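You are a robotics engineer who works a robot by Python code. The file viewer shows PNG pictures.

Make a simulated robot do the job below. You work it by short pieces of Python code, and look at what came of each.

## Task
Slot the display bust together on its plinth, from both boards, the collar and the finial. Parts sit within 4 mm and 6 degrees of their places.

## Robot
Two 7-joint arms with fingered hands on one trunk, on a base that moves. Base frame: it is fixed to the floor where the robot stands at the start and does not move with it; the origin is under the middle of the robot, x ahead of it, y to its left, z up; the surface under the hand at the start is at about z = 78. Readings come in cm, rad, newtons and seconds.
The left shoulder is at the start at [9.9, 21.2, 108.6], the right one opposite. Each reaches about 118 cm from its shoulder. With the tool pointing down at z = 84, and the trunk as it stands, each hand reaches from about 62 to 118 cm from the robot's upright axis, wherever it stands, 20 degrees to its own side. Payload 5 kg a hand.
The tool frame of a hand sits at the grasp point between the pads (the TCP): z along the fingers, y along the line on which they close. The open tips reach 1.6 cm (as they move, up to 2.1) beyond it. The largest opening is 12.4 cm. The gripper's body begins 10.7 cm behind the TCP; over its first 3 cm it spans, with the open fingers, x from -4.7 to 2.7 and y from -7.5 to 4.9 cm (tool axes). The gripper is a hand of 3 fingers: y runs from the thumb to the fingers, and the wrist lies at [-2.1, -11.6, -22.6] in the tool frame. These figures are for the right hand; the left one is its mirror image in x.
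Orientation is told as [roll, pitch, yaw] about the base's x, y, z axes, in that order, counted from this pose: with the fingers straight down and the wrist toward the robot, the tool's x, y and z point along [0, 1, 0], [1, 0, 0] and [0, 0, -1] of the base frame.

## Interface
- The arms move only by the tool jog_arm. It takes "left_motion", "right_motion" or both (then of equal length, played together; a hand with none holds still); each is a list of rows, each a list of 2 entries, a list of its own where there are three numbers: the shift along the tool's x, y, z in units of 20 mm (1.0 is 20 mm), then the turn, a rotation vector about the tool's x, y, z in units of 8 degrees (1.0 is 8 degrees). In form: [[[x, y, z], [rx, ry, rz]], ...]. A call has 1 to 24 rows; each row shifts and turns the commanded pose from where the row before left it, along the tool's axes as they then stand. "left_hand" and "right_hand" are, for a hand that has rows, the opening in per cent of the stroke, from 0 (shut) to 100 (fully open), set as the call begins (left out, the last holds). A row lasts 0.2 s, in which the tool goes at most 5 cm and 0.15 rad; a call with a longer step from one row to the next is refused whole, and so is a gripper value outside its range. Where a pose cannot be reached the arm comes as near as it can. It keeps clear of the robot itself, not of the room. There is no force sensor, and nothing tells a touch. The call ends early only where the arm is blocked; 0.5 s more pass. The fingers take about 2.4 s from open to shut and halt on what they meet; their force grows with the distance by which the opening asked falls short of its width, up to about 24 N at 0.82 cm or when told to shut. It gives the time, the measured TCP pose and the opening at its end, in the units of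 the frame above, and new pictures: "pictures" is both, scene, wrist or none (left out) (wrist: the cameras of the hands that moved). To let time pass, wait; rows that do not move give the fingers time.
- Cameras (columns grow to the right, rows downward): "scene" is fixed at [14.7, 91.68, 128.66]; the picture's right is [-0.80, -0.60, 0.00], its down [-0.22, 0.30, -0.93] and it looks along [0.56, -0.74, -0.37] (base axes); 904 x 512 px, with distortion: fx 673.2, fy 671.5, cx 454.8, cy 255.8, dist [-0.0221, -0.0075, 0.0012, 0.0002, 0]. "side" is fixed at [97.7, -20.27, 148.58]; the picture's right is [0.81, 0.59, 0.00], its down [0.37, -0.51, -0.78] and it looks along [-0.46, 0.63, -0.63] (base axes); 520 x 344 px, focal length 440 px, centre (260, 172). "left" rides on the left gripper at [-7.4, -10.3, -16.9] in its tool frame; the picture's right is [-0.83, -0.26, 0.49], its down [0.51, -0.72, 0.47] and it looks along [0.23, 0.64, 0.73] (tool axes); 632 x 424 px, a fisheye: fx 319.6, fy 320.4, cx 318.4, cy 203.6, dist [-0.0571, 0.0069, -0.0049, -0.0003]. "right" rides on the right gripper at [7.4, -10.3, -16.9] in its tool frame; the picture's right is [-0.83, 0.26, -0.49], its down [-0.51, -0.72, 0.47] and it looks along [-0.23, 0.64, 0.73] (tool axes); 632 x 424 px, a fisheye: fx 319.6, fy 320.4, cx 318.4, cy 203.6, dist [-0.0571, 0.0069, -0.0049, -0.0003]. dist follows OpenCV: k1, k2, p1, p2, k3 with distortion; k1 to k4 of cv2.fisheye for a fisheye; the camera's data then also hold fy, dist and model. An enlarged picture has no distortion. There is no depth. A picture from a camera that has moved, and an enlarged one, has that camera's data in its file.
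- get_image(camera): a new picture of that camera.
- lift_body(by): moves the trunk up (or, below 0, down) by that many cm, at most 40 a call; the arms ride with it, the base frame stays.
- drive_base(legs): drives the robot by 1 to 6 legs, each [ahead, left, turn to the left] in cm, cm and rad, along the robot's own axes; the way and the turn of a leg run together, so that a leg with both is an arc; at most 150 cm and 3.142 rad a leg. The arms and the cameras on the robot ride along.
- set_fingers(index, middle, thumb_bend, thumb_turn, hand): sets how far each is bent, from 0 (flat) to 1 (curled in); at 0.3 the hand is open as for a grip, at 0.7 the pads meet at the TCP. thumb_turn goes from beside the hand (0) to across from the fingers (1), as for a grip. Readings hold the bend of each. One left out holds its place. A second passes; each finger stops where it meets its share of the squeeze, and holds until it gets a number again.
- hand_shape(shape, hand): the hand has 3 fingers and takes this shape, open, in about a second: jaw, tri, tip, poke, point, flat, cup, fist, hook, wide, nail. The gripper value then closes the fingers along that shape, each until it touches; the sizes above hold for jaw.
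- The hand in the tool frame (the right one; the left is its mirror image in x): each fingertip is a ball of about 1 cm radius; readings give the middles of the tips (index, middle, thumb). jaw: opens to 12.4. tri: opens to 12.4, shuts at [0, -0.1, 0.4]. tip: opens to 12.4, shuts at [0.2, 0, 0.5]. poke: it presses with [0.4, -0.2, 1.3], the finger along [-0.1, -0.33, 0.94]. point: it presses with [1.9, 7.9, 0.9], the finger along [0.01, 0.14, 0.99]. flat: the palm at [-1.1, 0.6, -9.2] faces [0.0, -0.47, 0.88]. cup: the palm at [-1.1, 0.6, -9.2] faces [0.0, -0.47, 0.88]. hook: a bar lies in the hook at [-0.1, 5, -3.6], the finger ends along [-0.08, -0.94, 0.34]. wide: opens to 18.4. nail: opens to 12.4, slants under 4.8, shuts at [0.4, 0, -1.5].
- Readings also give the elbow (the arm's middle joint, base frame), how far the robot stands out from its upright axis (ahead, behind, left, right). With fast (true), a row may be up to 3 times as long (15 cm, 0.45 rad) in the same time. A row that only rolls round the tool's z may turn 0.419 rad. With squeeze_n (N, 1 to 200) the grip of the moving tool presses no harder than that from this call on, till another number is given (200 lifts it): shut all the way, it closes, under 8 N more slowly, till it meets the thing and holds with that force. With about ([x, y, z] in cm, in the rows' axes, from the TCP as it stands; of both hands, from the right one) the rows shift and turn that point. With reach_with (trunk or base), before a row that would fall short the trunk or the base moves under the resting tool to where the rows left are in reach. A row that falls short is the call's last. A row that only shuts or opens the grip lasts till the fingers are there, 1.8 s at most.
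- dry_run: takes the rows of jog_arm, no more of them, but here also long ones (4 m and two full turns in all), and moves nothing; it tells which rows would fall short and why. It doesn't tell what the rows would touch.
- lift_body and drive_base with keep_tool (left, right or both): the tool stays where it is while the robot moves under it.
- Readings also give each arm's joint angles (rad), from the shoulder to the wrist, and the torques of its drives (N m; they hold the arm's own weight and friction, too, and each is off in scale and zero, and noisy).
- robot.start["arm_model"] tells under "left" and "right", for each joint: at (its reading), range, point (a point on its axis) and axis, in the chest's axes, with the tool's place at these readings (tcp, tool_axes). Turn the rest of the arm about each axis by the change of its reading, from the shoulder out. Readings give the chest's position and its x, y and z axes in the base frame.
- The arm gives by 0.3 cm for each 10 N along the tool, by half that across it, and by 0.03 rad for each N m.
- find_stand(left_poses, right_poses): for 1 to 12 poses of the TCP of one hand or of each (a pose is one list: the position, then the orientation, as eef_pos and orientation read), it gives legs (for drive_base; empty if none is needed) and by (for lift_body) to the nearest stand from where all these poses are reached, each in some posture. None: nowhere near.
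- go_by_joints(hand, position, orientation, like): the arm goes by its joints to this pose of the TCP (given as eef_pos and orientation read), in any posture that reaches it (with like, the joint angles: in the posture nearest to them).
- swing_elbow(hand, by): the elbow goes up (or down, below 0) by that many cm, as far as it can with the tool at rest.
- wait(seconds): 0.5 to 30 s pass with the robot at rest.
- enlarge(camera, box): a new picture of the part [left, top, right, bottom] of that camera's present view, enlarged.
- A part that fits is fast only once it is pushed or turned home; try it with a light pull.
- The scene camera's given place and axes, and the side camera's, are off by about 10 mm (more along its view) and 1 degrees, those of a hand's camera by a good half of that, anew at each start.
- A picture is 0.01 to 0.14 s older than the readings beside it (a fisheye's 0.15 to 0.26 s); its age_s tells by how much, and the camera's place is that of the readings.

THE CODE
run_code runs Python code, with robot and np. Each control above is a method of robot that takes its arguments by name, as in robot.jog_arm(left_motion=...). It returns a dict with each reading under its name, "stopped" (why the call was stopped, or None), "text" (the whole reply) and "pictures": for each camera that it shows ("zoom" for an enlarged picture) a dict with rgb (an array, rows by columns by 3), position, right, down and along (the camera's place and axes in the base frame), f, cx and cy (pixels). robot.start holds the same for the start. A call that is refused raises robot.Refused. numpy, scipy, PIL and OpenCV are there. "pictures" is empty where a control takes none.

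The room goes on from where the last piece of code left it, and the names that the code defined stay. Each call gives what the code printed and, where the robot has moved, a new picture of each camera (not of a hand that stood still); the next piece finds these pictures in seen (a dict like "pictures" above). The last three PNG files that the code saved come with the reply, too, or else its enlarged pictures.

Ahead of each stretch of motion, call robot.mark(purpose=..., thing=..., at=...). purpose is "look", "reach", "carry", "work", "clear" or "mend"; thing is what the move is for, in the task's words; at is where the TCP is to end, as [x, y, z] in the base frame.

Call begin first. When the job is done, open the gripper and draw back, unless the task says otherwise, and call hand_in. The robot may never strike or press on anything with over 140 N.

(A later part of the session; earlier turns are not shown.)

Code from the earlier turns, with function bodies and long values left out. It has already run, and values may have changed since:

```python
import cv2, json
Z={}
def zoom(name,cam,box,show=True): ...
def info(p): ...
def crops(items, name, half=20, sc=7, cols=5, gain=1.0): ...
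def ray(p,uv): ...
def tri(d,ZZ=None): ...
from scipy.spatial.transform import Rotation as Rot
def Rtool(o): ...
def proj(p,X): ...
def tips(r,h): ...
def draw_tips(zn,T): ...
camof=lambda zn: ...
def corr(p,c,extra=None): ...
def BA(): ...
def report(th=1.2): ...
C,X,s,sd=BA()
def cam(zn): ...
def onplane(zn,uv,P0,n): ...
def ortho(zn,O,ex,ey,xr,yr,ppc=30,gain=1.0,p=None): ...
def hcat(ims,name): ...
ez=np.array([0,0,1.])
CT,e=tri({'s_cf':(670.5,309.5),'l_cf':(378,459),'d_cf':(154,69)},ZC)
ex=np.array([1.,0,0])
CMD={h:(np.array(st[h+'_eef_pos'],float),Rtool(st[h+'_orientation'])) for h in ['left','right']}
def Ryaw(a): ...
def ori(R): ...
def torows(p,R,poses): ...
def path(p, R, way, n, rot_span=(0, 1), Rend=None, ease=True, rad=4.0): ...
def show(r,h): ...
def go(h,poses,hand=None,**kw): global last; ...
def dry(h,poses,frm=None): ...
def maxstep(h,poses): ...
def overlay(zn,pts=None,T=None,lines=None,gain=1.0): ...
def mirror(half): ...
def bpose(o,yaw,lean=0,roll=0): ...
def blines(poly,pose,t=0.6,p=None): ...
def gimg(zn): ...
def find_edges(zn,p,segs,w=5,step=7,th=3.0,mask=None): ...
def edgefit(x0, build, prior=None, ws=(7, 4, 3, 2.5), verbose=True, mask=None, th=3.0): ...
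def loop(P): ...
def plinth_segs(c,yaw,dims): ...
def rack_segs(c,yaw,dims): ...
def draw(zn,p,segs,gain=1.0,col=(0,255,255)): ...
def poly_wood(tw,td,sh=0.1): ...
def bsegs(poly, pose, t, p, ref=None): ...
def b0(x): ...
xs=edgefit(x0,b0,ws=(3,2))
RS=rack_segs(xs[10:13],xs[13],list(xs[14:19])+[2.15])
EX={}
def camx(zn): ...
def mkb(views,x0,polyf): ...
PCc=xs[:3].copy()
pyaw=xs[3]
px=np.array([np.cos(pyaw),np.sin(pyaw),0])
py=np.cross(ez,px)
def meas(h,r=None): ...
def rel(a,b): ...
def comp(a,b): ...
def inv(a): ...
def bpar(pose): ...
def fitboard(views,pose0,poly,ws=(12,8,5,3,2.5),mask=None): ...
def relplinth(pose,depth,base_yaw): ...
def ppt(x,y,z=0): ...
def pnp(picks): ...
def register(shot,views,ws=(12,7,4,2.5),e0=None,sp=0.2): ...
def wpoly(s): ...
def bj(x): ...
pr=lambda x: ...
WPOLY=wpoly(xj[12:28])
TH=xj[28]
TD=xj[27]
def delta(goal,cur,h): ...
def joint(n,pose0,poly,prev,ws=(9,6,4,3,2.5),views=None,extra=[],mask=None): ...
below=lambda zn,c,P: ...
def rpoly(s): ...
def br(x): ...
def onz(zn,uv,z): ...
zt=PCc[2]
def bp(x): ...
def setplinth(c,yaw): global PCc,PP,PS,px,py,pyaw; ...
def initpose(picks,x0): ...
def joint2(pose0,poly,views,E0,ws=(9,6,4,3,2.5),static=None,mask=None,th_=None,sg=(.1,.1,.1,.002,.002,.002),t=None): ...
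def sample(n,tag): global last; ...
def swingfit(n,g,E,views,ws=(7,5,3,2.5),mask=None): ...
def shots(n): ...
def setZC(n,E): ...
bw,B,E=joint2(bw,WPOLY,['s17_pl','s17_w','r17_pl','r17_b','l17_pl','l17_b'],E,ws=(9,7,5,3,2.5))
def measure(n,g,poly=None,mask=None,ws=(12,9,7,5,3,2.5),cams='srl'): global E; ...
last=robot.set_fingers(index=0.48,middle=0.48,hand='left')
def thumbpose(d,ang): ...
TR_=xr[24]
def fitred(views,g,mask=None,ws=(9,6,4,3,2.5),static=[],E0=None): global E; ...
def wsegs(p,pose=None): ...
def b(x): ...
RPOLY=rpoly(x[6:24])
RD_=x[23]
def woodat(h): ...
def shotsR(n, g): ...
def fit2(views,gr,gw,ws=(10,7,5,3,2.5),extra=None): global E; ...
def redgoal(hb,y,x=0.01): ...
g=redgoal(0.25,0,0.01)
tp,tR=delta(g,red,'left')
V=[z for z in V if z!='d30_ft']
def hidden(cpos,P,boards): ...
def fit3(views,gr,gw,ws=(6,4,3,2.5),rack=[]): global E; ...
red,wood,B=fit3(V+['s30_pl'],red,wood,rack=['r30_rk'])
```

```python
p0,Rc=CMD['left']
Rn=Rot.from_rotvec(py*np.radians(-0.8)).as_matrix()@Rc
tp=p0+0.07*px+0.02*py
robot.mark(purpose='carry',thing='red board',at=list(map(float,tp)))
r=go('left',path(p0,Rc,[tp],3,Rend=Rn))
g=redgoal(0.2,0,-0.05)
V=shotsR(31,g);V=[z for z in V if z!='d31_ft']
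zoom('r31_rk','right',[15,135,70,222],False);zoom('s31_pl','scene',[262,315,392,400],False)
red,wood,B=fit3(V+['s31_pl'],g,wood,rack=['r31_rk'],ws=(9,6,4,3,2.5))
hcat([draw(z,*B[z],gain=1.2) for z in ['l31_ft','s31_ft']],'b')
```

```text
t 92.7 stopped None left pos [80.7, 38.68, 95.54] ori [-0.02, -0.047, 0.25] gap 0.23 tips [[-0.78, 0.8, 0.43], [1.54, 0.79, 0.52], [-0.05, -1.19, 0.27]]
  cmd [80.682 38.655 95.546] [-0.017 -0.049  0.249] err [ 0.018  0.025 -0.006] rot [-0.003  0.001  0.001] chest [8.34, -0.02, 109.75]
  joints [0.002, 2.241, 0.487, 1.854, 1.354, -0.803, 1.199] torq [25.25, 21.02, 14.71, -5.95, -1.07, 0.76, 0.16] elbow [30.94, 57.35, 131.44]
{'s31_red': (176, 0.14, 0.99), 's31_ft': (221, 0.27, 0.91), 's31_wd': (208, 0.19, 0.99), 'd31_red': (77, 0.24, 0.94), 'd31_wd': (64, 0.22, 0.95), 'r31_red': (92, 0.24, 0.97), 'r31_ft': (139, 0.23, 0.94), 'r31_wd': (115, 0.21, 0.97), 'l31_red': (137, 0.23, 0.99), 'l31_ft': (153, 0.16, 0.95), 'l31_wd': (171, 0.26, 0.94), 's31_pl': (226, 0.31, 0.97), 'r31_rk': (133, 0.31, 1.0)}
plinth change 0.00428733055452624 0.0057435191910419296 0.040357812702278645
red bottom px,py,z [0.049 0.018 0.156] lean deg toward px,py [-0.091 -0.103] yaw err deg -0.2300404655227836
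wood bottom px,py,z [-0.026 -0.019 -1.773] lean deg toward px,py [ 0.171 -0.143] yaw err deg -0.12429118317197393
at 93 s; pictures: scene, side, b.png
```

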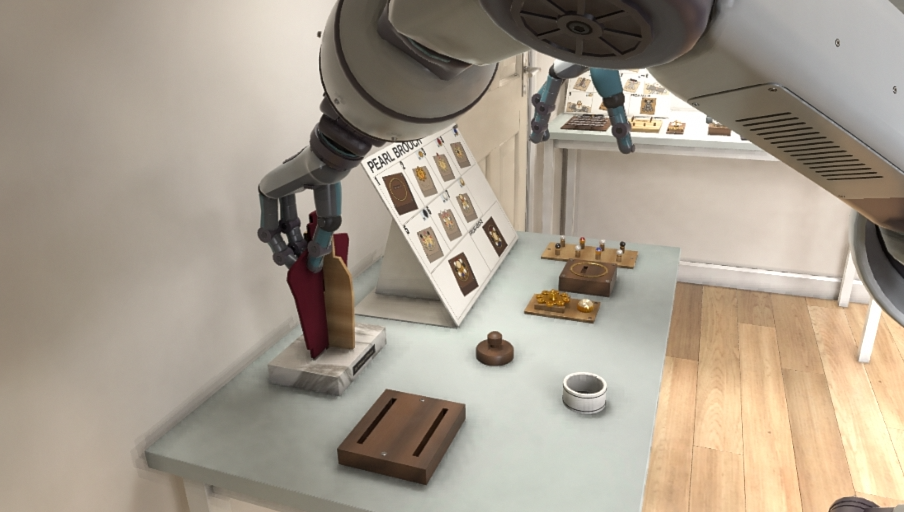

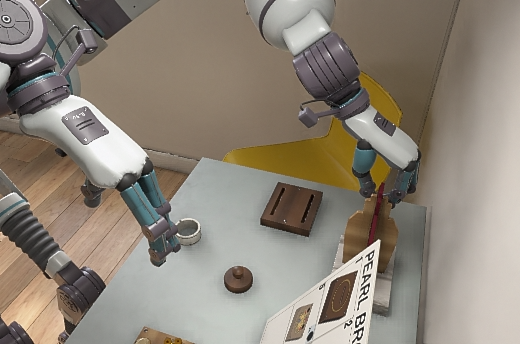

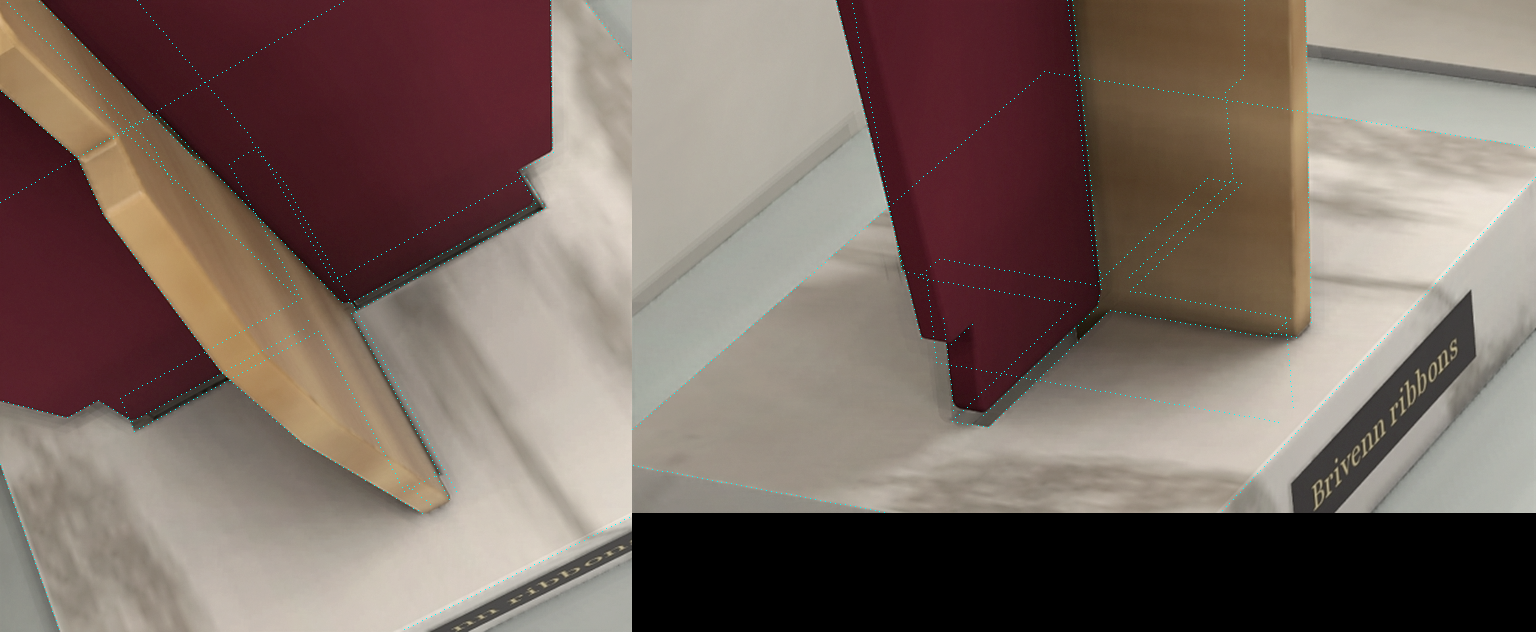

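```python
p0,Rc=CMD['left']
robot.mark(purpose='carry',thing='red board',at=list(map(float,p0-2.05*ez)))
r=go('left',[(p0-0.015*px-ez*d,Rc) for d in [0.1,0.25,0.45,0.7]])
g=redgoal(-0.5,0,0.0)
V=shotsR(32,g);V=[z for z in V if z!='d32_ft']
zoom('r32_rk','right',[15,135,70,222],False);zoom('s32_pl','scene',[262,315,392,400],False)
red,wood,B=fit3(V+['s32_pl'],g,wood,rack=['r32_rk'],ws=(12,9,6,4,3,2.5))
hcat([draw(z,*B[z],gain=1.2) for z in ['l32_ft','s32_ft']],'b')
```

```text
t 93.8 stopped None left pos [80.79, 38.78, 94.75] ori [-0.02, -0.047, 0.25] gap 0.23 tips [[-0.78, 0.8, 0.43], [1.54, 0.79, 0.52], [-0.05, -1.19, 0.27]]
  cmd [80.668 38.65  94.846] [-0.017 -0.049  0.249] err [ 0.122  0.13  -0.096] rot [-0.003  0.001  0.001] chest [8.35, -0.02, 109.74]
  joints [-0.009, 2.241, 0.485, 1.855, 1.34, -0.796, 1.211] torq [25.77, 19.94, 14.46, -5.72, -1.2, 0.94, 0.22] elbow [30.67, 57.63, 131.52]
{'s32_red': (178, 0.29, 0.94), 's32_ft': (191, 0.31, 0.92), 's32_wd': (194, 0.28, 0.95), 'd32_red': (116, 0.36, 0.95), 'd32_wd': (96, 0.33, 0.96), 'r32_red': (161, 0.18, 0.98), 'r32_ft': (200, 0.2, 0.99), 'r32_wd': (171, 0.19, 0.96), 'l32_red': (188, 0.15, 0.96), 'l32_ft': (195, 0.21, 0.97), 'l32_wd': (194, 0.17, 0.93), 's32_pl': (189, 0.33, 0.97), 'r32_rk': (131, 0.28, 1.0)}
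plinth change 0.006434492461177829 -0.001263451496048826 0.004914710277171319
red bottom px,py,z [ 0.026  0.068 -0.405] lean deg toward px,py [-0.006 -0.403] yaw err deg 0.036344626028164954
wood bottom px,py,z [-0.026 -0.011 -1.777] lean deg toward px,py [ 0.155 -0.17 ] yaw err deg -0.30362298007876803
at 94 s; pictures: scene, left, side, b.png
```

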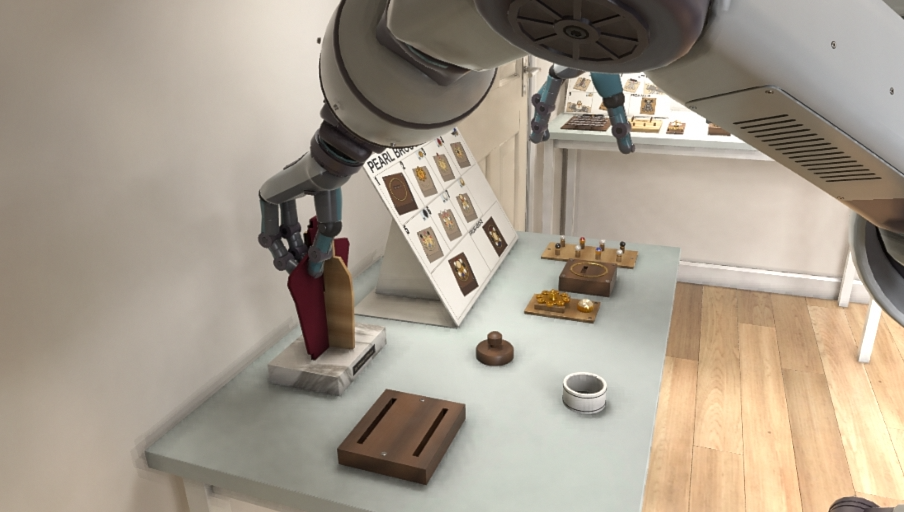

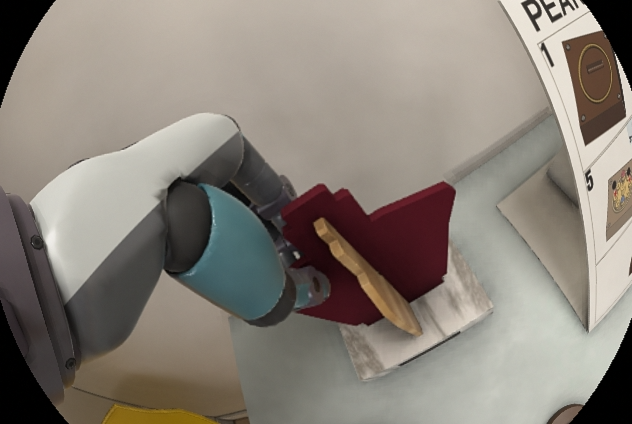

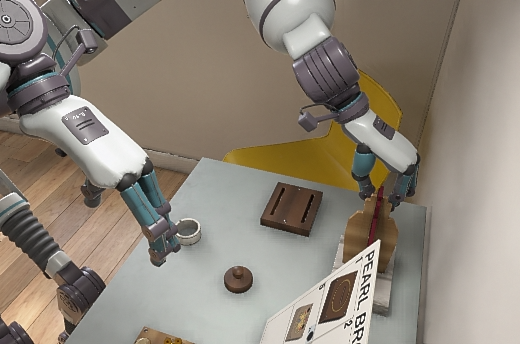

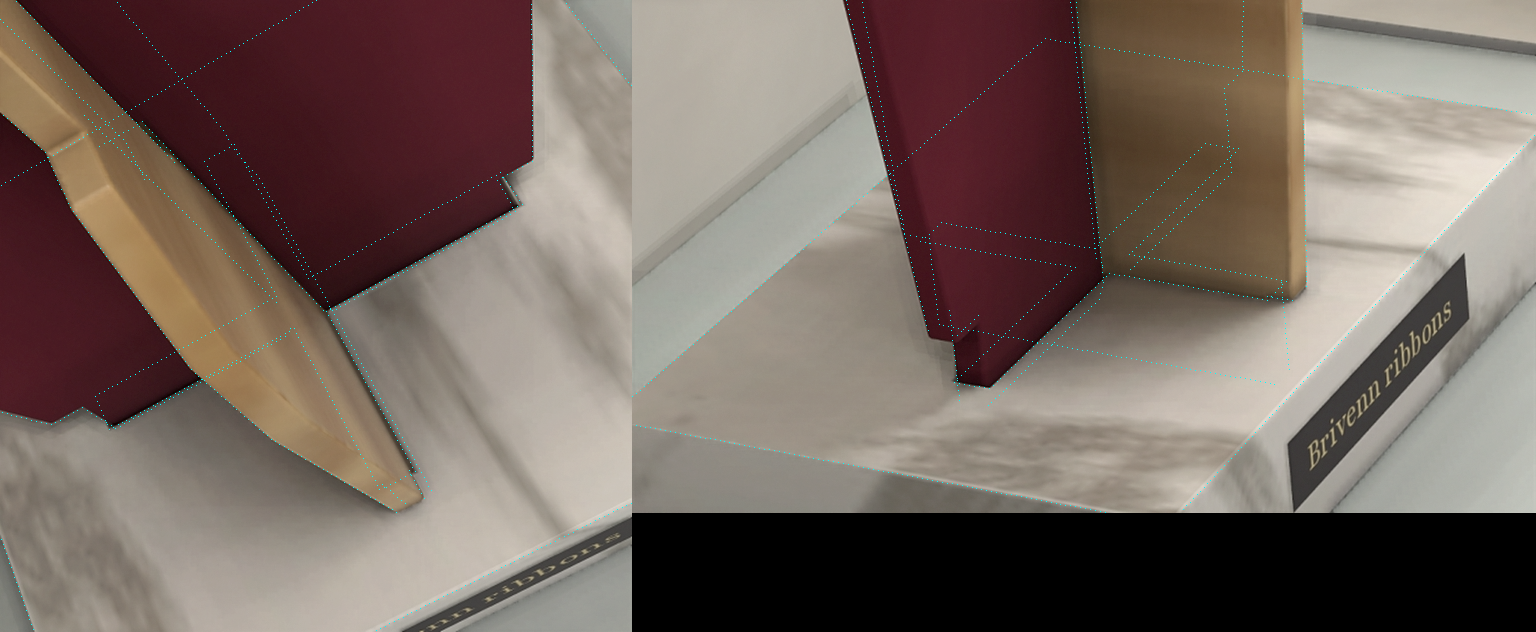

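```python
p0,Rc=CMD['left'];tp=p0-1.45*ez
robot.mark(purpose='carry',thing='red board',at=list(map(float,tp)))
r=go('left',path(p0,Rc,[tp],6))
g=redgoal(-1.775,0,0.0)
V=shotsR(33,g);V=[z for z in V if z!='d33_ft']
zoom('r33_rk','right',[15,135,70,222],False);zoom('s33_pl','scene',[262,315,392,400],False)
red,wood,B=fit3(V+['s33_pl'],g,wood,rack=['r33_rk'],ws=(12,9,6,4,3,2.5))
print('tips',[(round((t-PCc)@px,2),round((t-PCc)@py,2),round(t[2]-zt,2)) for t in tips(last,'left')])
hcat([draw(z,*B[z],gain=1.2) for z in ['l33_red','s33_ft']],'b');hcat([overlay(z,gain=1.2) for z in ['r33_red','d33_red']],'a')
```

```text
t 95.2 stopped None left pos [80.59, 38.67, 93.55] ori [-0.02, -0.049, 0.25] gap 0.23 tips [[-0.78, 0.8, 0.43], [1.49, 0.76, 0.4], [-0.05, -1.19, 0.27]]
  cmd [80.668 38.65  93.396] [-0.017 -0.049  0.249] err [-0.078  0.02   0.154] rot [-0.003 -0.001  0.001] chest [8.31, -0.03, 109.75]
  joints [-0.026, 2.239, 0.482, 1.862, 1.311, -0.784, 1.239] torq [22.95, 19.37, 12.93, -4.48, -0.75, 0.67, 0.14] elbow [31.57, 57.84, 131.07]
{'s33_red': (293, 0.26, 0.95), 's33_ft': (239, 0.3, 0.92), 's33_wd': (281, 0.24, 0.95), 'd33_red': (103, 0.45, 0.92), 'd33_wd': (90, 0.38, 0.91), 'r33_red': (245, 0.21, 0.98), 'r33_ft': (212, 0.27, 0.82), 'r33_wd': (227, 0.17, 0.96), 'l33_red': (280, 0.14, 0.97), 'l33_ft': (190, 0.2, 0.99), 'l33_wd': (272, 0.23, 0.96), 's33_pl': (243, 0.33, 0.93), 'r33_rk': (133, 0.37, 1.0)}
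plinth change -0.00010859333803335282 0.0031543720905216335 0.05858278046636132
red bottom px,py,z [-0.009  0.021 -1.762] lean deg toward px,py [ 0.074 -0.144] yaw err deg 0.008365738671990575
wood bottom px,py,z [-0.012 -0.013 -1.77 ] lean deg toward px,py [ 0.087 -0.029] yaw err deg -0.5593309415962675
tips [(np.float64(1.07), np.float64(2.31), np.float64(12.1)), (np.float64(1.17), np.float64(4.58), np.float64(12.08)), (np.float64(-0.88), np.float64(3.16), np.float64(12.14))]
at 95 s; pictures: scene, left, side, b.png, a.png
```

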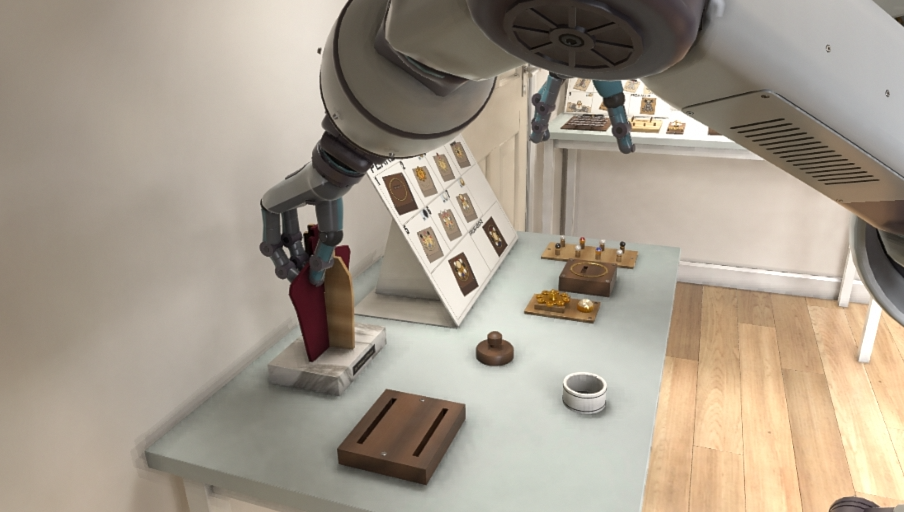

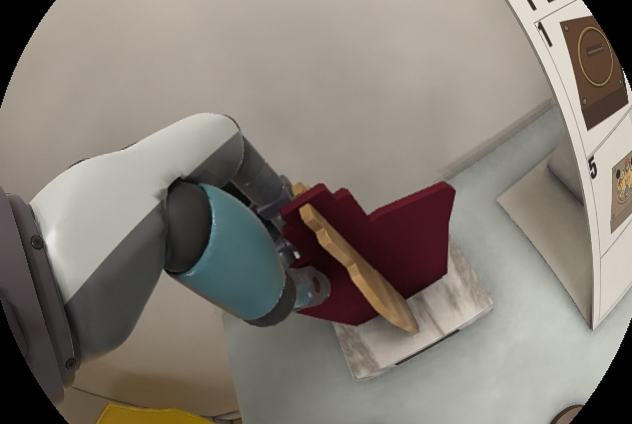

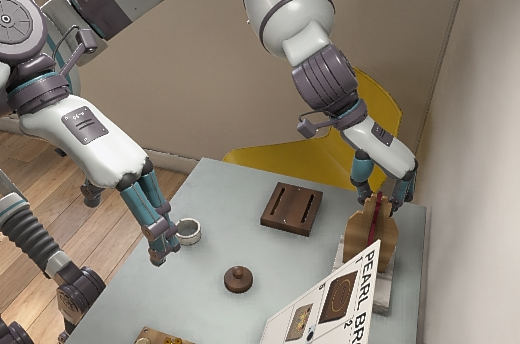

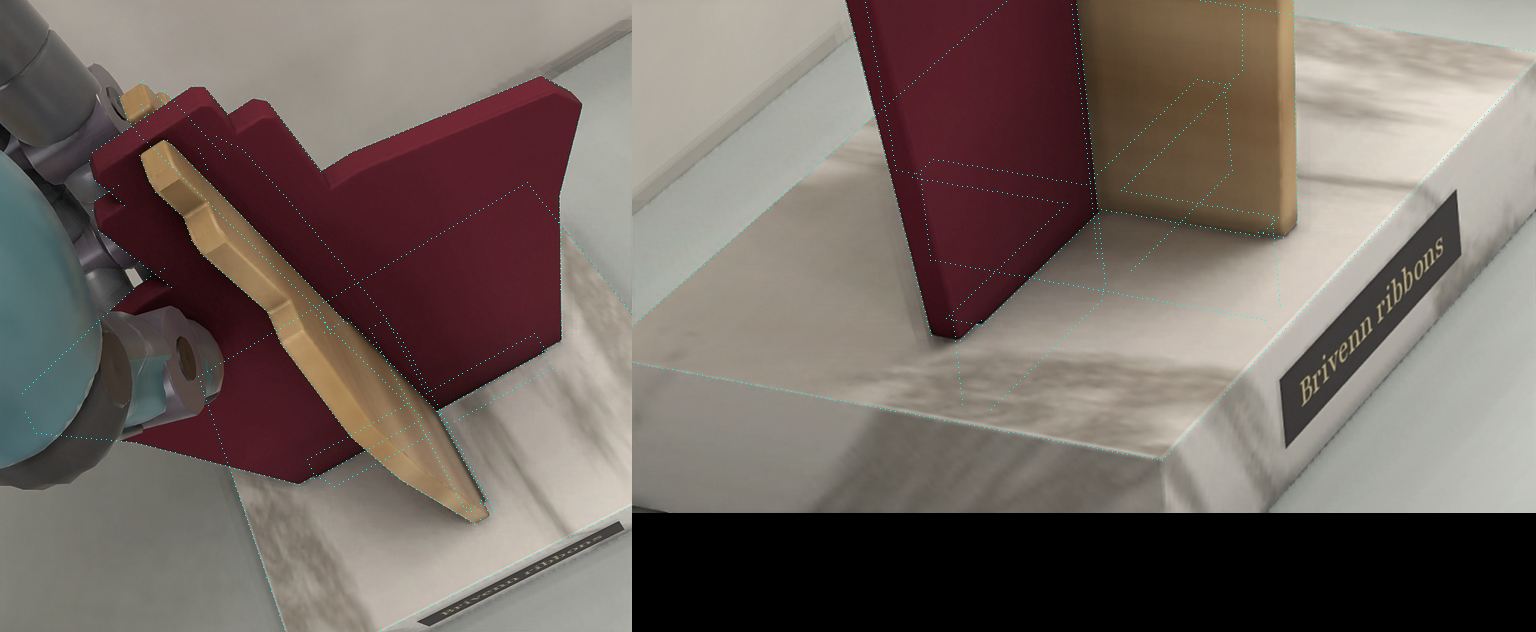

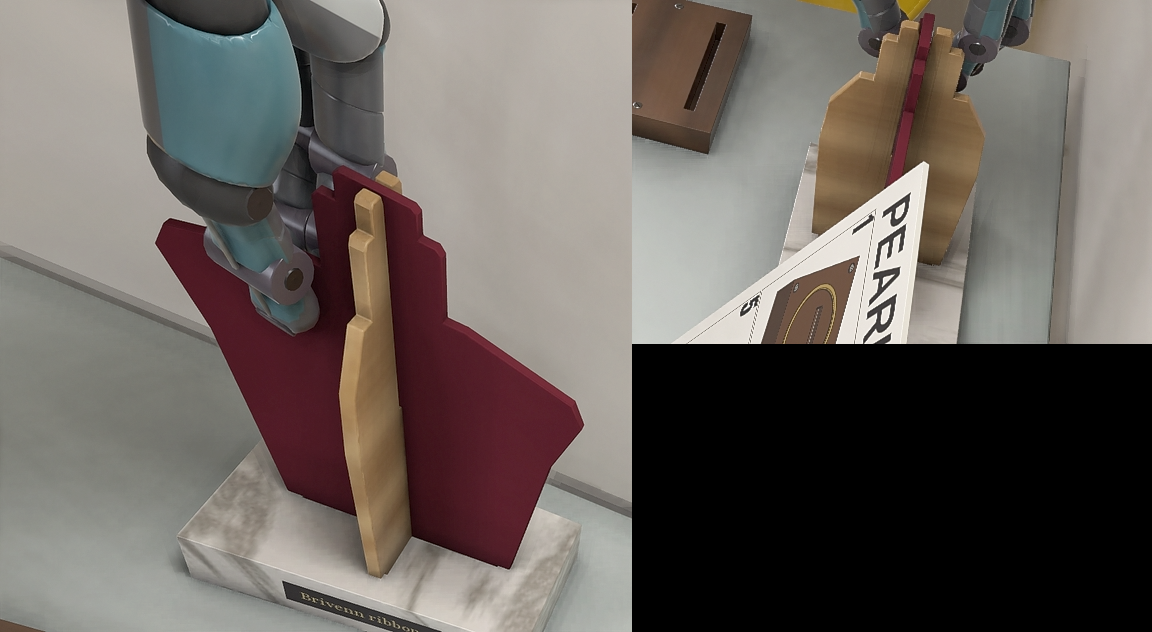

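```python
p0,Rc=CMD['left']
park=np.array([73.,57.,110.]);Rp=Ryaw(np.radians(-12))
w1=p0+ez*9+py*4
poses=[(p0+ez*0.1,Rc),(p0+ez*0.15,Rc),(p0+ez*0.2,Rc)]+path(p0+ez*0.2,Rc,[w1,park],14,rot_span=(0.35,1),Rend=Rp,rad=5)
print(maxstep('left',poses));dry('left',poses)
robot.mark(purpose='clear',thing='red board',at=list(map(float,park)))
r=go('left',poses,hand=50)
zoom('s34_wd','scene',[262,205,392,400],False);zoom('s34_cf','scene',[465,320,615,425],False);zoom('r34_cf','right',[25,215,150,350],False);zoom('d34_cf','side',[165,210,265,300],False)
zoom('s34_f','scene',[470,325,520,372],False);zoom('s34_c','scene',[555,365,615,420],False)
hcat([overlay('s34_wd')],'a');hcat([overlay('s34_f',gain=1.3),overlay('s34_c')],'b')
```

```text
(np.float64(2.579087302500614), np.float64(0.06794075234079364))
every row is in reach
left fingertips at the last pose, as now bent (base frame): [[73.8, 56.0, 109.6], [74.1, 58.3, 109.6], [71.9, 57.3, 109.7]]
t 100.7 stopped None left pos [73.05, 56.95, 110.12] ori [-0.001, -0.004, -0.206] gap 6.14 tips [[-0.79, 3.92, 0.61], [1.48, 4.07, 0.53], [-0.06, -4.22, 0.31]]
  cmd [ 73.  57. 110.] [ 0.     0.    -0.209] err [ 0.05 -0.05  0.12] rot [-0.002 -0.004  0.003] chest [8.33, -0.02, 109.75]
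  joints [0.269, 1.901, 0.569, 1.571, 1.904, -1.1, -0.03] torq [18.38, 36.0, 15.67, -3.17, 0.12, 1.63, 0.17] elbow [19.04, 65.68, 123.63]
at 101 s; pictures: scene, left, side, a.png, b.png
```

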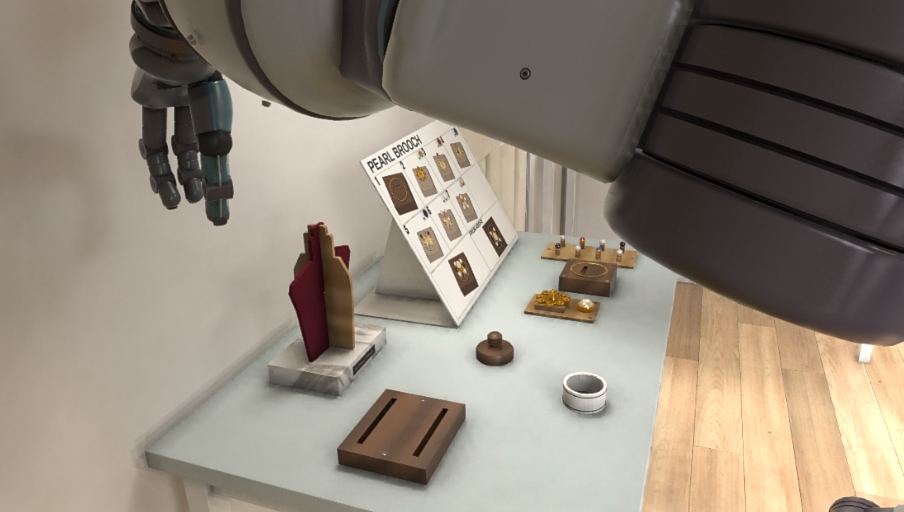

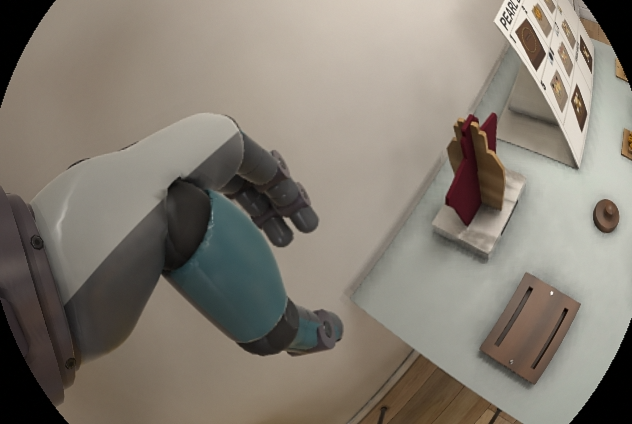

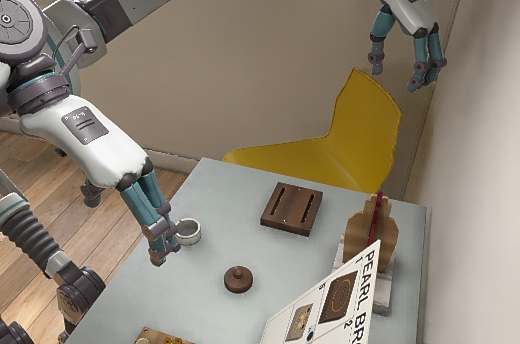

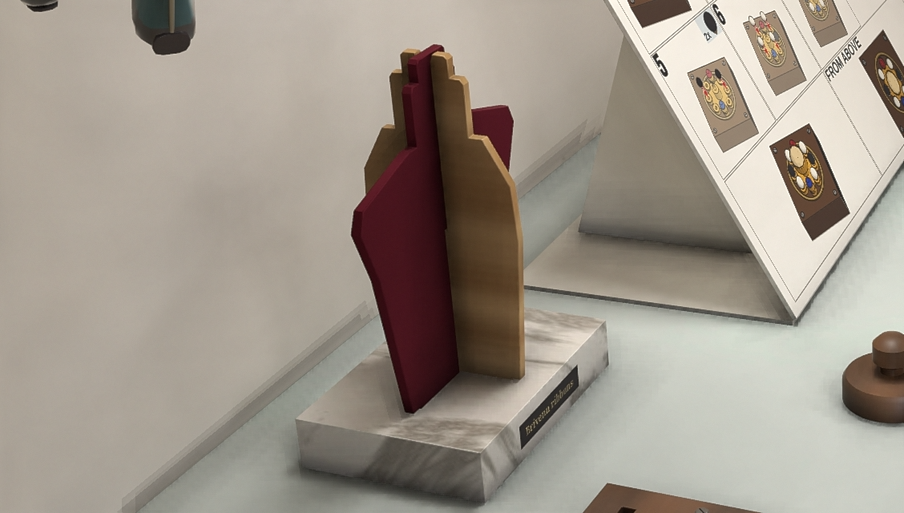

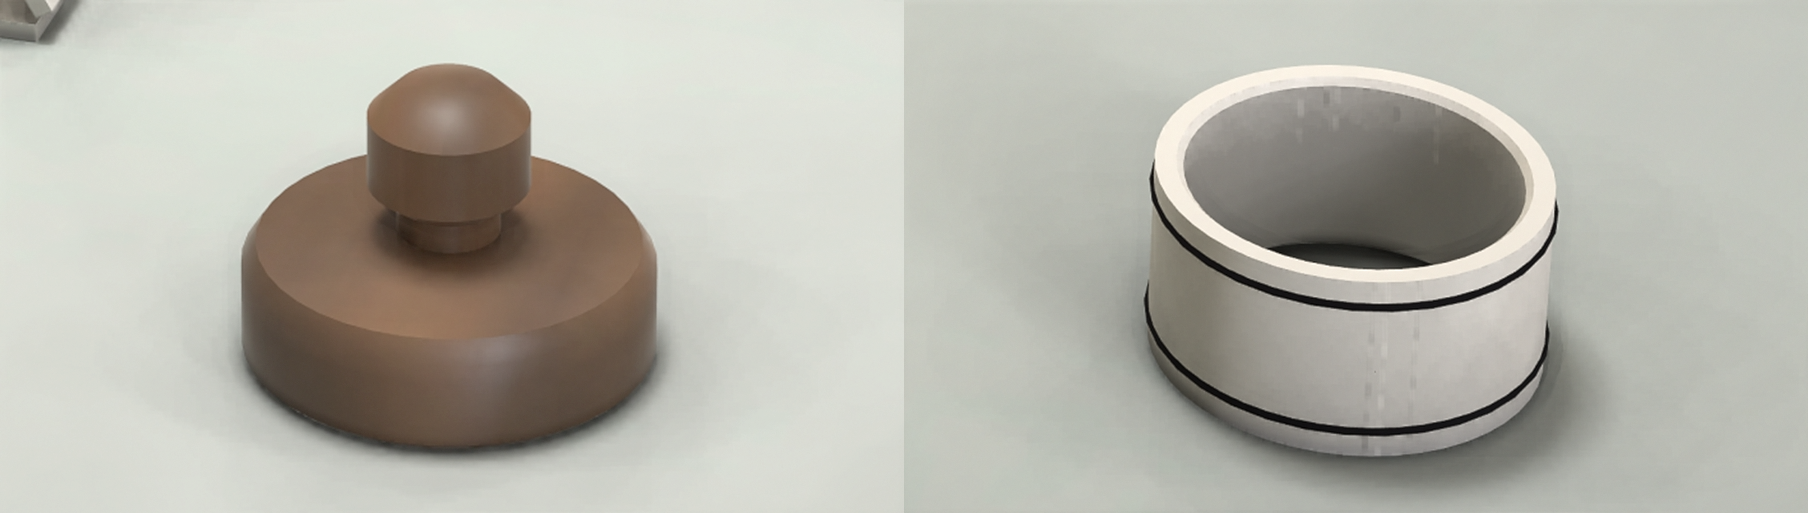

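```python
def axisR(a,b): return Rot.from_rotvec([a,b,0]).as_matrix()
def rsegs(spec,o,R,p,ref):
    # spec: list of ('c',r,z,part) circles (part: all/near/far) and ('s',r,z0,z1) cylinder sides
    o_,R_=ref;c=R_.T@(p['position']-o_);a0=np.arctan2(c[1],c[0]);D=np.hypot(c[0],c[1]);S=[]
    pt=lambda r_,a,z:o+R@np.array([r_*np.cos(a),r_*np.sin(a),z])
    for it in spec:
        if it[0]=='c':
            _,r_,z,part=it;lo,hi,n={'all':(0,2*np.pi,24),'near':(-1.35,1.35,10),'far':(np.pi-1.3,np.pi+1.3,10)}[part]
            A=np.linspace(lo,hi,n+1)+a0;k=1/np.cos((hi-lo)/n/2)**0.67
            S+=[(pt(r_*k,a,z),pt(r_*k,b,z)) for a,b in zip(A[:-1],A[1:])]
        else:
            _,r_,z0,z1=it
            for sg in(-1,1):
                a=a0+sg*np.arccos(min(r_/D,1));S.append((pt(r_,a,z0),pt(r_,a,z1)))
    return S
def cspec(d):
    ro,ri,H,zi,zl=d
    return [('c',ro,H,'all'),('c',ri,zi,'far'),('c',ro,0,'near'),('s',ro,0.5,H-0.5)]
def fspec(d):
    rd,hd,rc,hc,rk,k0,k1=d
    return [('c',rd,0,'near'),('s',rd,0.15,hd),('c',rc,hc,'all'),('s',rk,k0,k1),('c',rk,k1,'near'),('c',rk,k0,'near')]
zoom('l34_f','left',[585,190,630,240],False);zoom('r34_f','right',[97,218,145,268],False);zoom('r34_c','right',[28,292,82,350],False);zoom('d34_f','side',[215,258,262,300],False);zoom('d34_c','side',[168,212,212,252],False)
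EXX={'s':EX['s4'],'r':E['r'],'d':np.zeros(6)}
pc=lambda z:corr(Z[z],C[camof(z)],EXX.get(z[0]))
def fitround(views,x0,specf,pri,cams=None,ws=(9,6,4,3,2.5),mask=None,th=2.5):
    ref=(np.array(x0[:3]),axisR(*x0[3:5]));P=cams or {z:pc(z) for z in views};x0=np.array(x0,float)
    b=lambda x:{z:(P[z],rsegs(specf(x[5:]),x[:3],axisR(*x[3:5]),P[z],ref)) for z in views}
    x=edgefit(x0,b,prior=lambda x:(x-x0)/np.array(pri),ws=ws,mask=mask,th=th);return x,b(x)
xc,B=fitround(['s34_c','r34_c','d34_c','s_cf','d_cf'],[CT[0],CT[1],78.15,0,0,2.73,2.28,2.66,2.52,0],cspec,[1,1,.2,.001,.001,.3,.3,.3,.3,1]);print(xc)
hcat([draw(z,*B[z]) for z in ['s34_c','r34_c']],'a')
xf,B=fitround(['s34_f','r34_f','d34_f','s_cf','d_cf'],[62.85,20.5,78.15,0,0,2.62,1.55,2.42,1.78,1.03,2.5,3.5],fspec,[1,1,.2,.001,.001]+[.3]*7,ws=(14,9,6,4,3,2.5));print(xf)
hcat([draw(z,*B[z],gain=1.3) for z in ['s34_f','r34_f']],'b')
```

```text
{'s34_c': (259, 0.26, 0.98), 'r34_c': (111, 0.79, 0.57), 'd34_c': (128, 0.34, 0.95), 's_cf': (128, 0.17, 0.98), 'd_cf': (35, 0.3, 0.97)}
[46.951 23.258 78.133 -0.     0.001  2.734  2.355  2.788  2.672  0.   ]
{'s34_f': (229, 0.28, 0.96), 'r34_f': (81, 0.78, 0.64), 'd34_f': (127, 0.34, 0.84), 's_cf': (62, 0.11, 0.84), 'd_cf': (44, 0.41, 0.66)}
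[62.832 20.421 78.081  0.     0.001  2.772  1.55   2.585  1.614  1.081  2.499  3.497]
at 101 s; pictures: a.png, b.png
```

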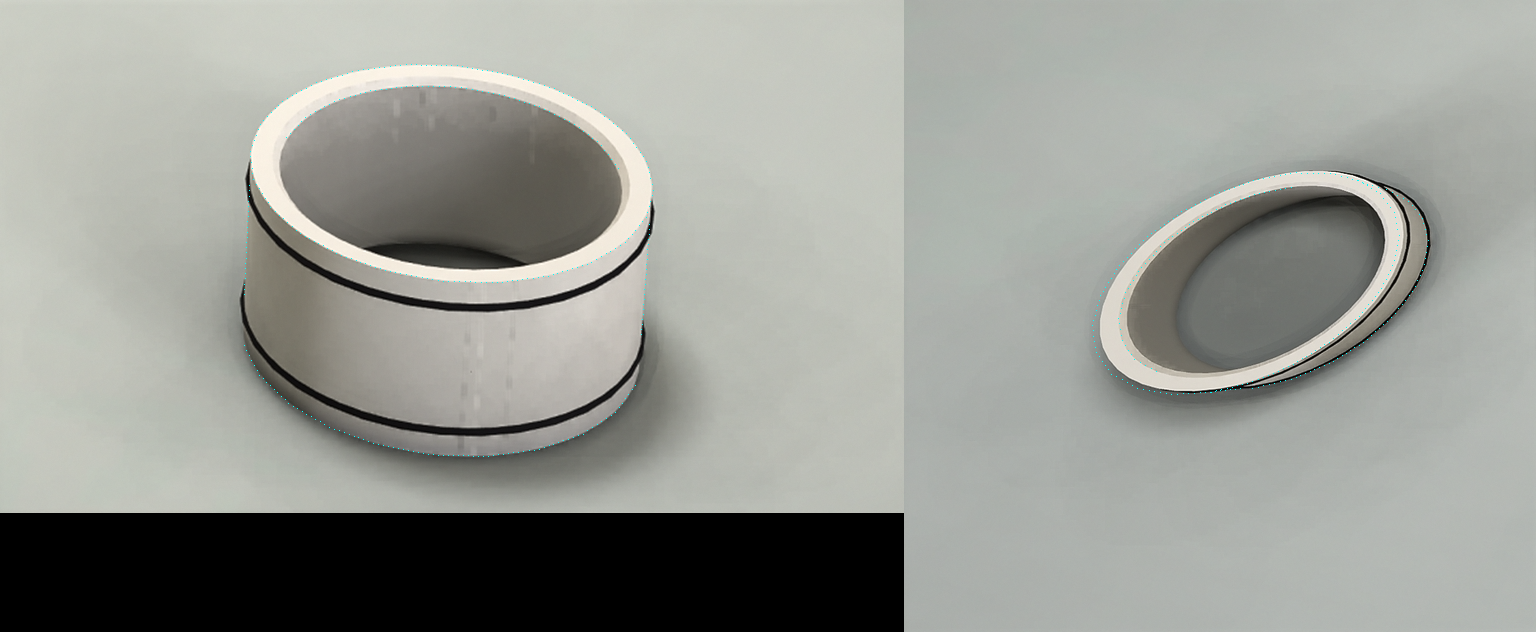

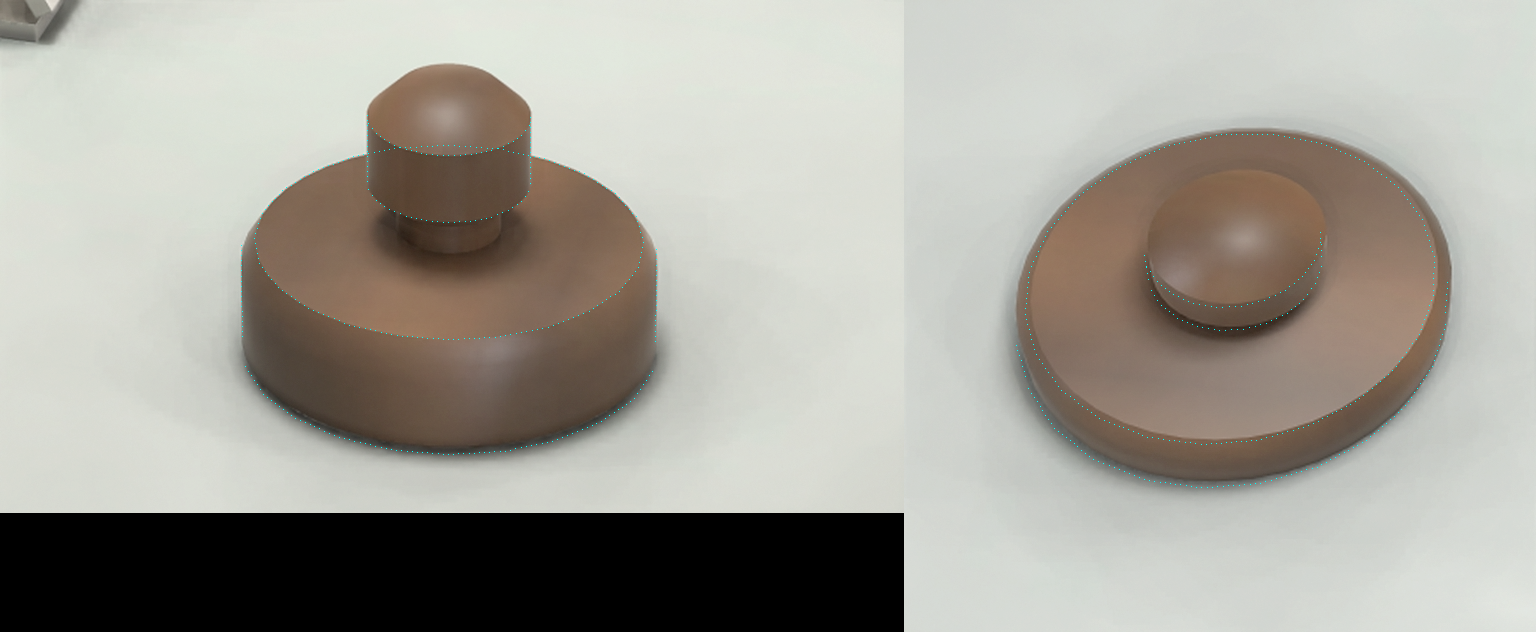

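```python
print(last['right_eef_pos'],last['right_orientation'],CMD['right'][0])
Rq=Ryaw(pyaw)
Gc=np.array([xc[0],xc[1],80.35])+Rq[:,0]*0.3+0.1*ex
poses=path(*CMD['right'],[Gc+ez*11,Gc],20,rot_span=(0,0.6),Rend=Rq,rad=6)
print(maxstep('right',poses));dry('right',poses)
robot.mark(purpose='reach',thing='collar',at=list(map(float,Gc)))
r=go('right',poses,hand=68)
zoom('s35_c','scene',[535,340,645,430],False);zoom('d35_c','side',[150,195,230,265],False)
T=tips(last,'right')
hcat([overlay('s35_c',None,T,gain=1.3),overlay('d35_c',None,T,gain=1.2)],'b')
```

```text
[59.99, 2.21, 107.28] [0.0, 0.001, -0.001] [ 59.99   2.22 107.27]
(np.float64(2.6696457255888055), np.float64(0.03502775113919946))
every row is in reach
right fingertips at the last pose, as now bent (base frame): [[53.5, 26.7, 80.0], [54.4, 24.3, 79.9], [40.2, 21.4, 80.2]]
t 105.1 stopped None right pos [46.93, 23.65, 80.3] ori [-0.004, 0.001, 0.309] gap 8.26 tips [[0.83, 5.2, 0.53], [-1.55, 5.21, 0.48], [0.07, -5.27, 0.38]]
  cmd [46.959 23.544 80.35 ] [0.    0.    0.311] err [-0.029  0.106 -0.05 ] rot [-0.004 -0.    -0.002] chest [8.18, -0.0, 110.26]
  joints [2.197, 0.058, -1.721, 2.206, -2.278, 1.639, -1.281] torq [29.38, -3.78, 21.92, 2.06, -1.31, 0.0, 0.44] elbow [57.79, -20.46, 108.58]
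at 105 s; pictures: scene, right, side, b.png
```

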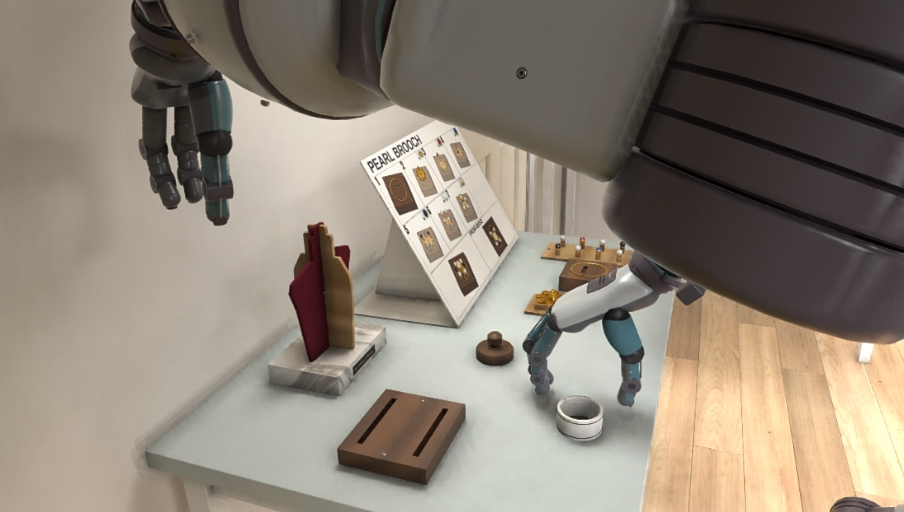

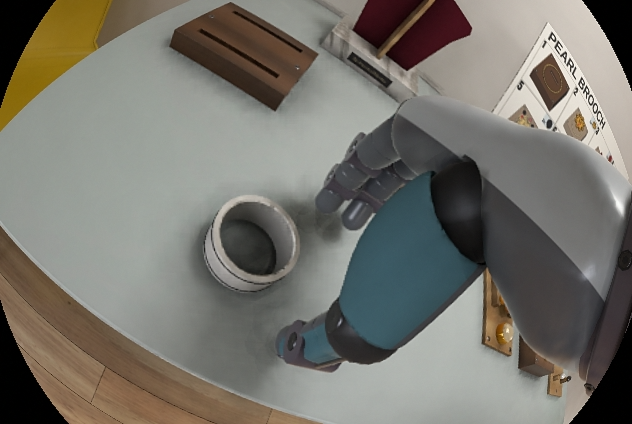

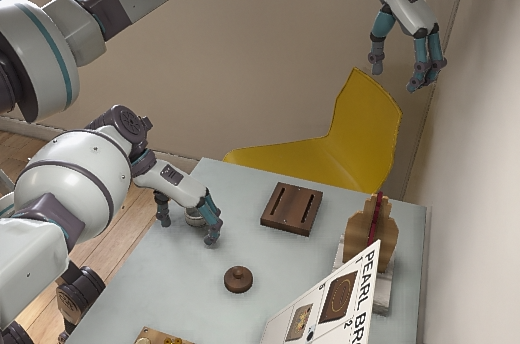

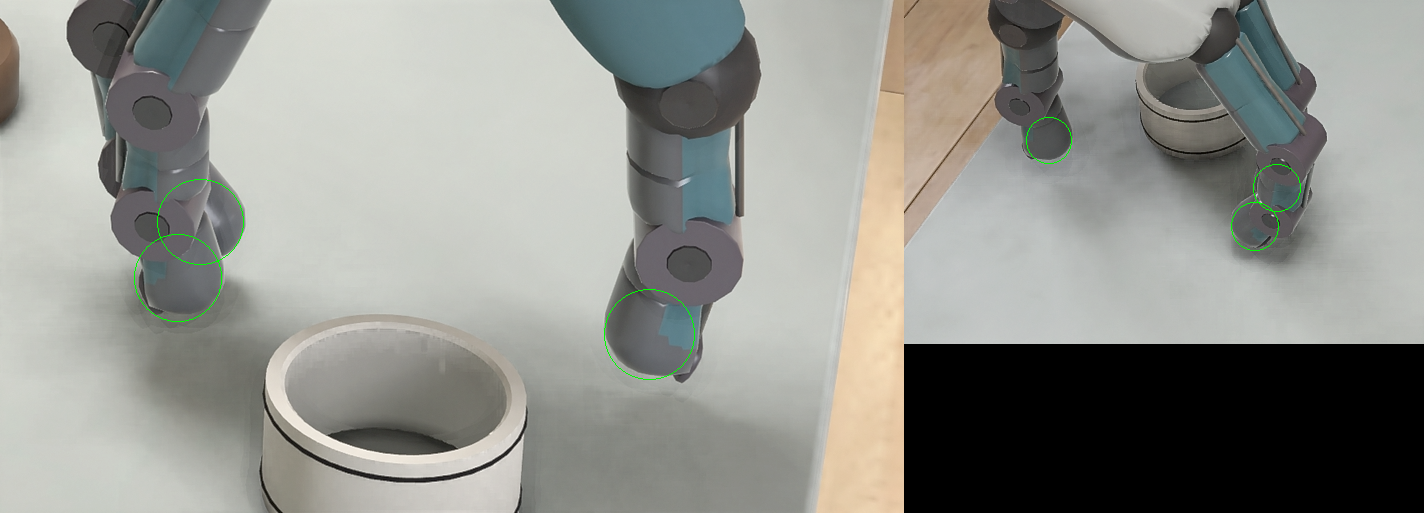

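```python
zoom('s35_c2','scene',[550,388,610,446],False);zoom('r35_c','right',[195,185,310,300],False)
ZC={k:corr(Z[k],C[camof(k)],{'s':EX['s4']}.get(k[0])) for k in Z}
c0=onz('s35_c',(396,384),78.13+2.79);print(c0)
xc2,B=fitround(['s35_c','s35_c2','d35_c'],[c0[0],c0[1],78.133,0,0]+list(xc[5:]),cspec,[1,1,.02,.01,.01]+[.005]*5);print(xc2,xc2[:2]-xc[:2])
print('in tool',Rtool(last['right_orientation']).T@(xc2[:3]-last['right_eef_pos']))
hcat([draw(z,*B[z]) for z in ['s35_c2','d35_c']],'a')
p=ZC['r35_c'];hcat([draw('r35_c',p,rsegs(cspec(xc[5:]),xc2[:3],np.eye(3),p,(xc2[:3],np.eye(3))))],'b')
print(last['text'])
```

```text
[44.937 28.395 80.92 ]
{'s35_c': (126, 0.16, 0.96), 's35_c2': (258, 0.26, 0.98), 'd35_c': (38, 0.46, 0.74)}
[44.903 28.502 78.144 -0.001  0.002  2.734  2.352  2.789  2.674  0.   ] [-2.048  5.244]
in tool [ 5.247 -0.454  2.135]
time_s: 105.1
left_eef_pos: [73.09, 56.95, 110.1]
left_orientation: [-0.003, -0.003, -0.204]
left_finger_gap: 6.13
left_shape: jaw
left_bend: [0.5, 0.5, 0.51, 1.0]
left_fingertips: [[-0.79, 3.92, 0.61], [1.48, 4.07, 0.53], [-0.06, -4.22, 0.31]]
left_joint angles: [0.243, 1.892, 0.588, 1.574, 1.888, -1.098, -0.024]
left_joint torques: [19.06, 35.34, 16.16, -2.48, 0.15, 1.76, 0.07]
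left_elbow: [19.04, 65.67, 123.34]
right_eef_pos: [46.93, 23.65, 80.3]
right_orientation: [-0.004, 0.001, 0.309]
right_finger_gap: 8.26
right_shape: jaw
right_bend: [0.43, 0.43, 0.44, 0.99]
right_fingertips: [[0.83, 5.2, 0.53], [-1.55, 5.21, 0.48], [0.07, -5.27, 0.38]]
right_joint angles: [2.197, 0.058, -1.721, 2.206, -2.278, 1.639, -1.281]
right_joint torques: [29.38, -3.78, 21.92, 2.06, -1.31, 0.0, 0.44]
right_elbow: [57.79, -20.46, 108.58]
right joints allow a turn about the tool's z of: [4.712, -1.396]
trunk travel left (down, up): [-27.5, 28.8]
robot x, y, heading: [-0.06, -0.01, -0.003]
stands out: [81.9, 29.7, 73.8, 29.1]
chest position: [8.18, -0.0, 110.26]
chest axes: [[0.8097, 0.0, -0.5868], [0.0, 1.0, 0.0], [0.5868, 0.0, 0.8097]]
at 105 s; pictures: a.png, b.png
```

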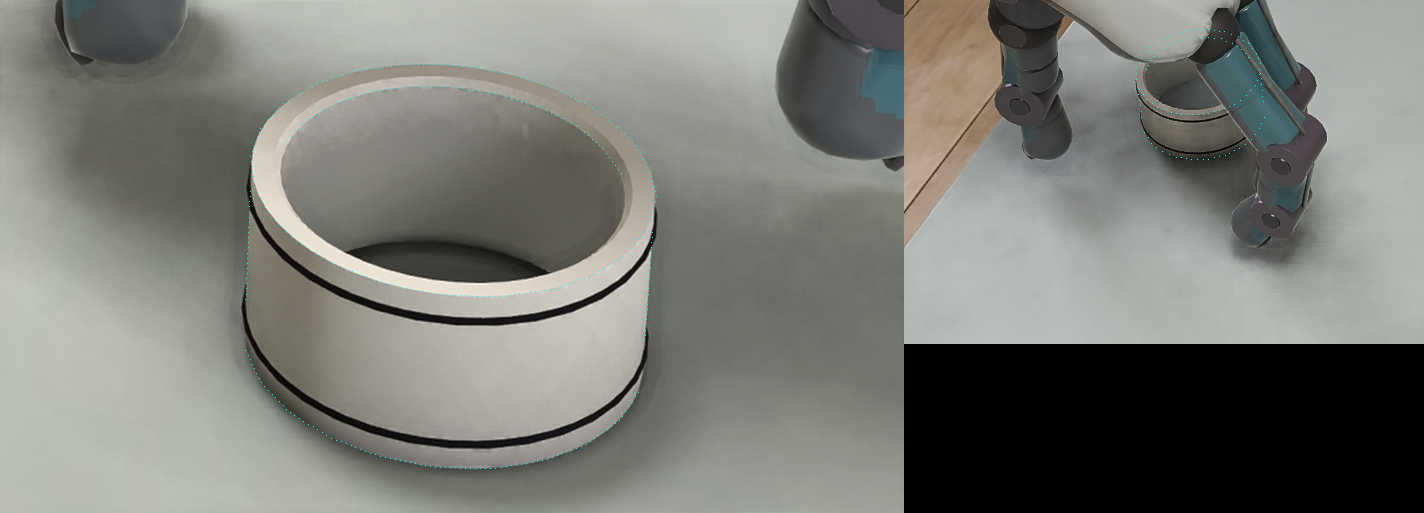

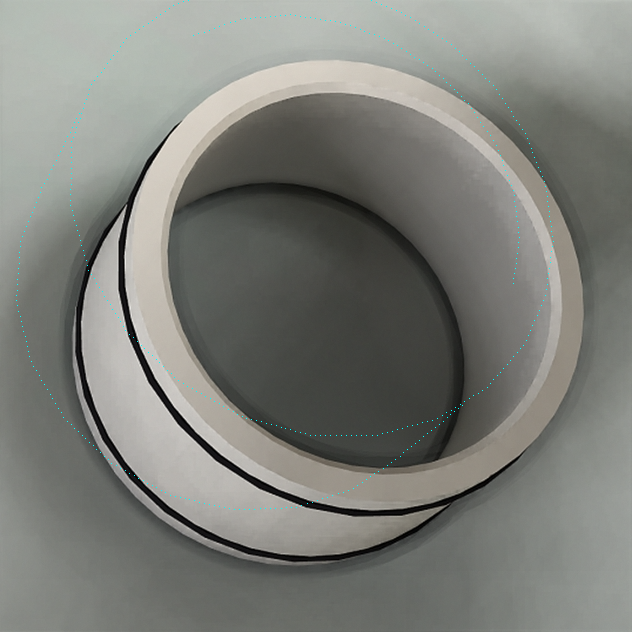

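```python
last=robot.wait(seconds=0.8)
zoom('s36_c','scene',[530,380,630,470],False);zoom('r36_c','right',[150,150,310,310],False);zoom('d36_c','side',[150,180,230,250],False)
hcat([overlay('s36_c'),overlay('r36_c')],'a')
```

```text
at 106 s; pictures: scene, side, a.png
```

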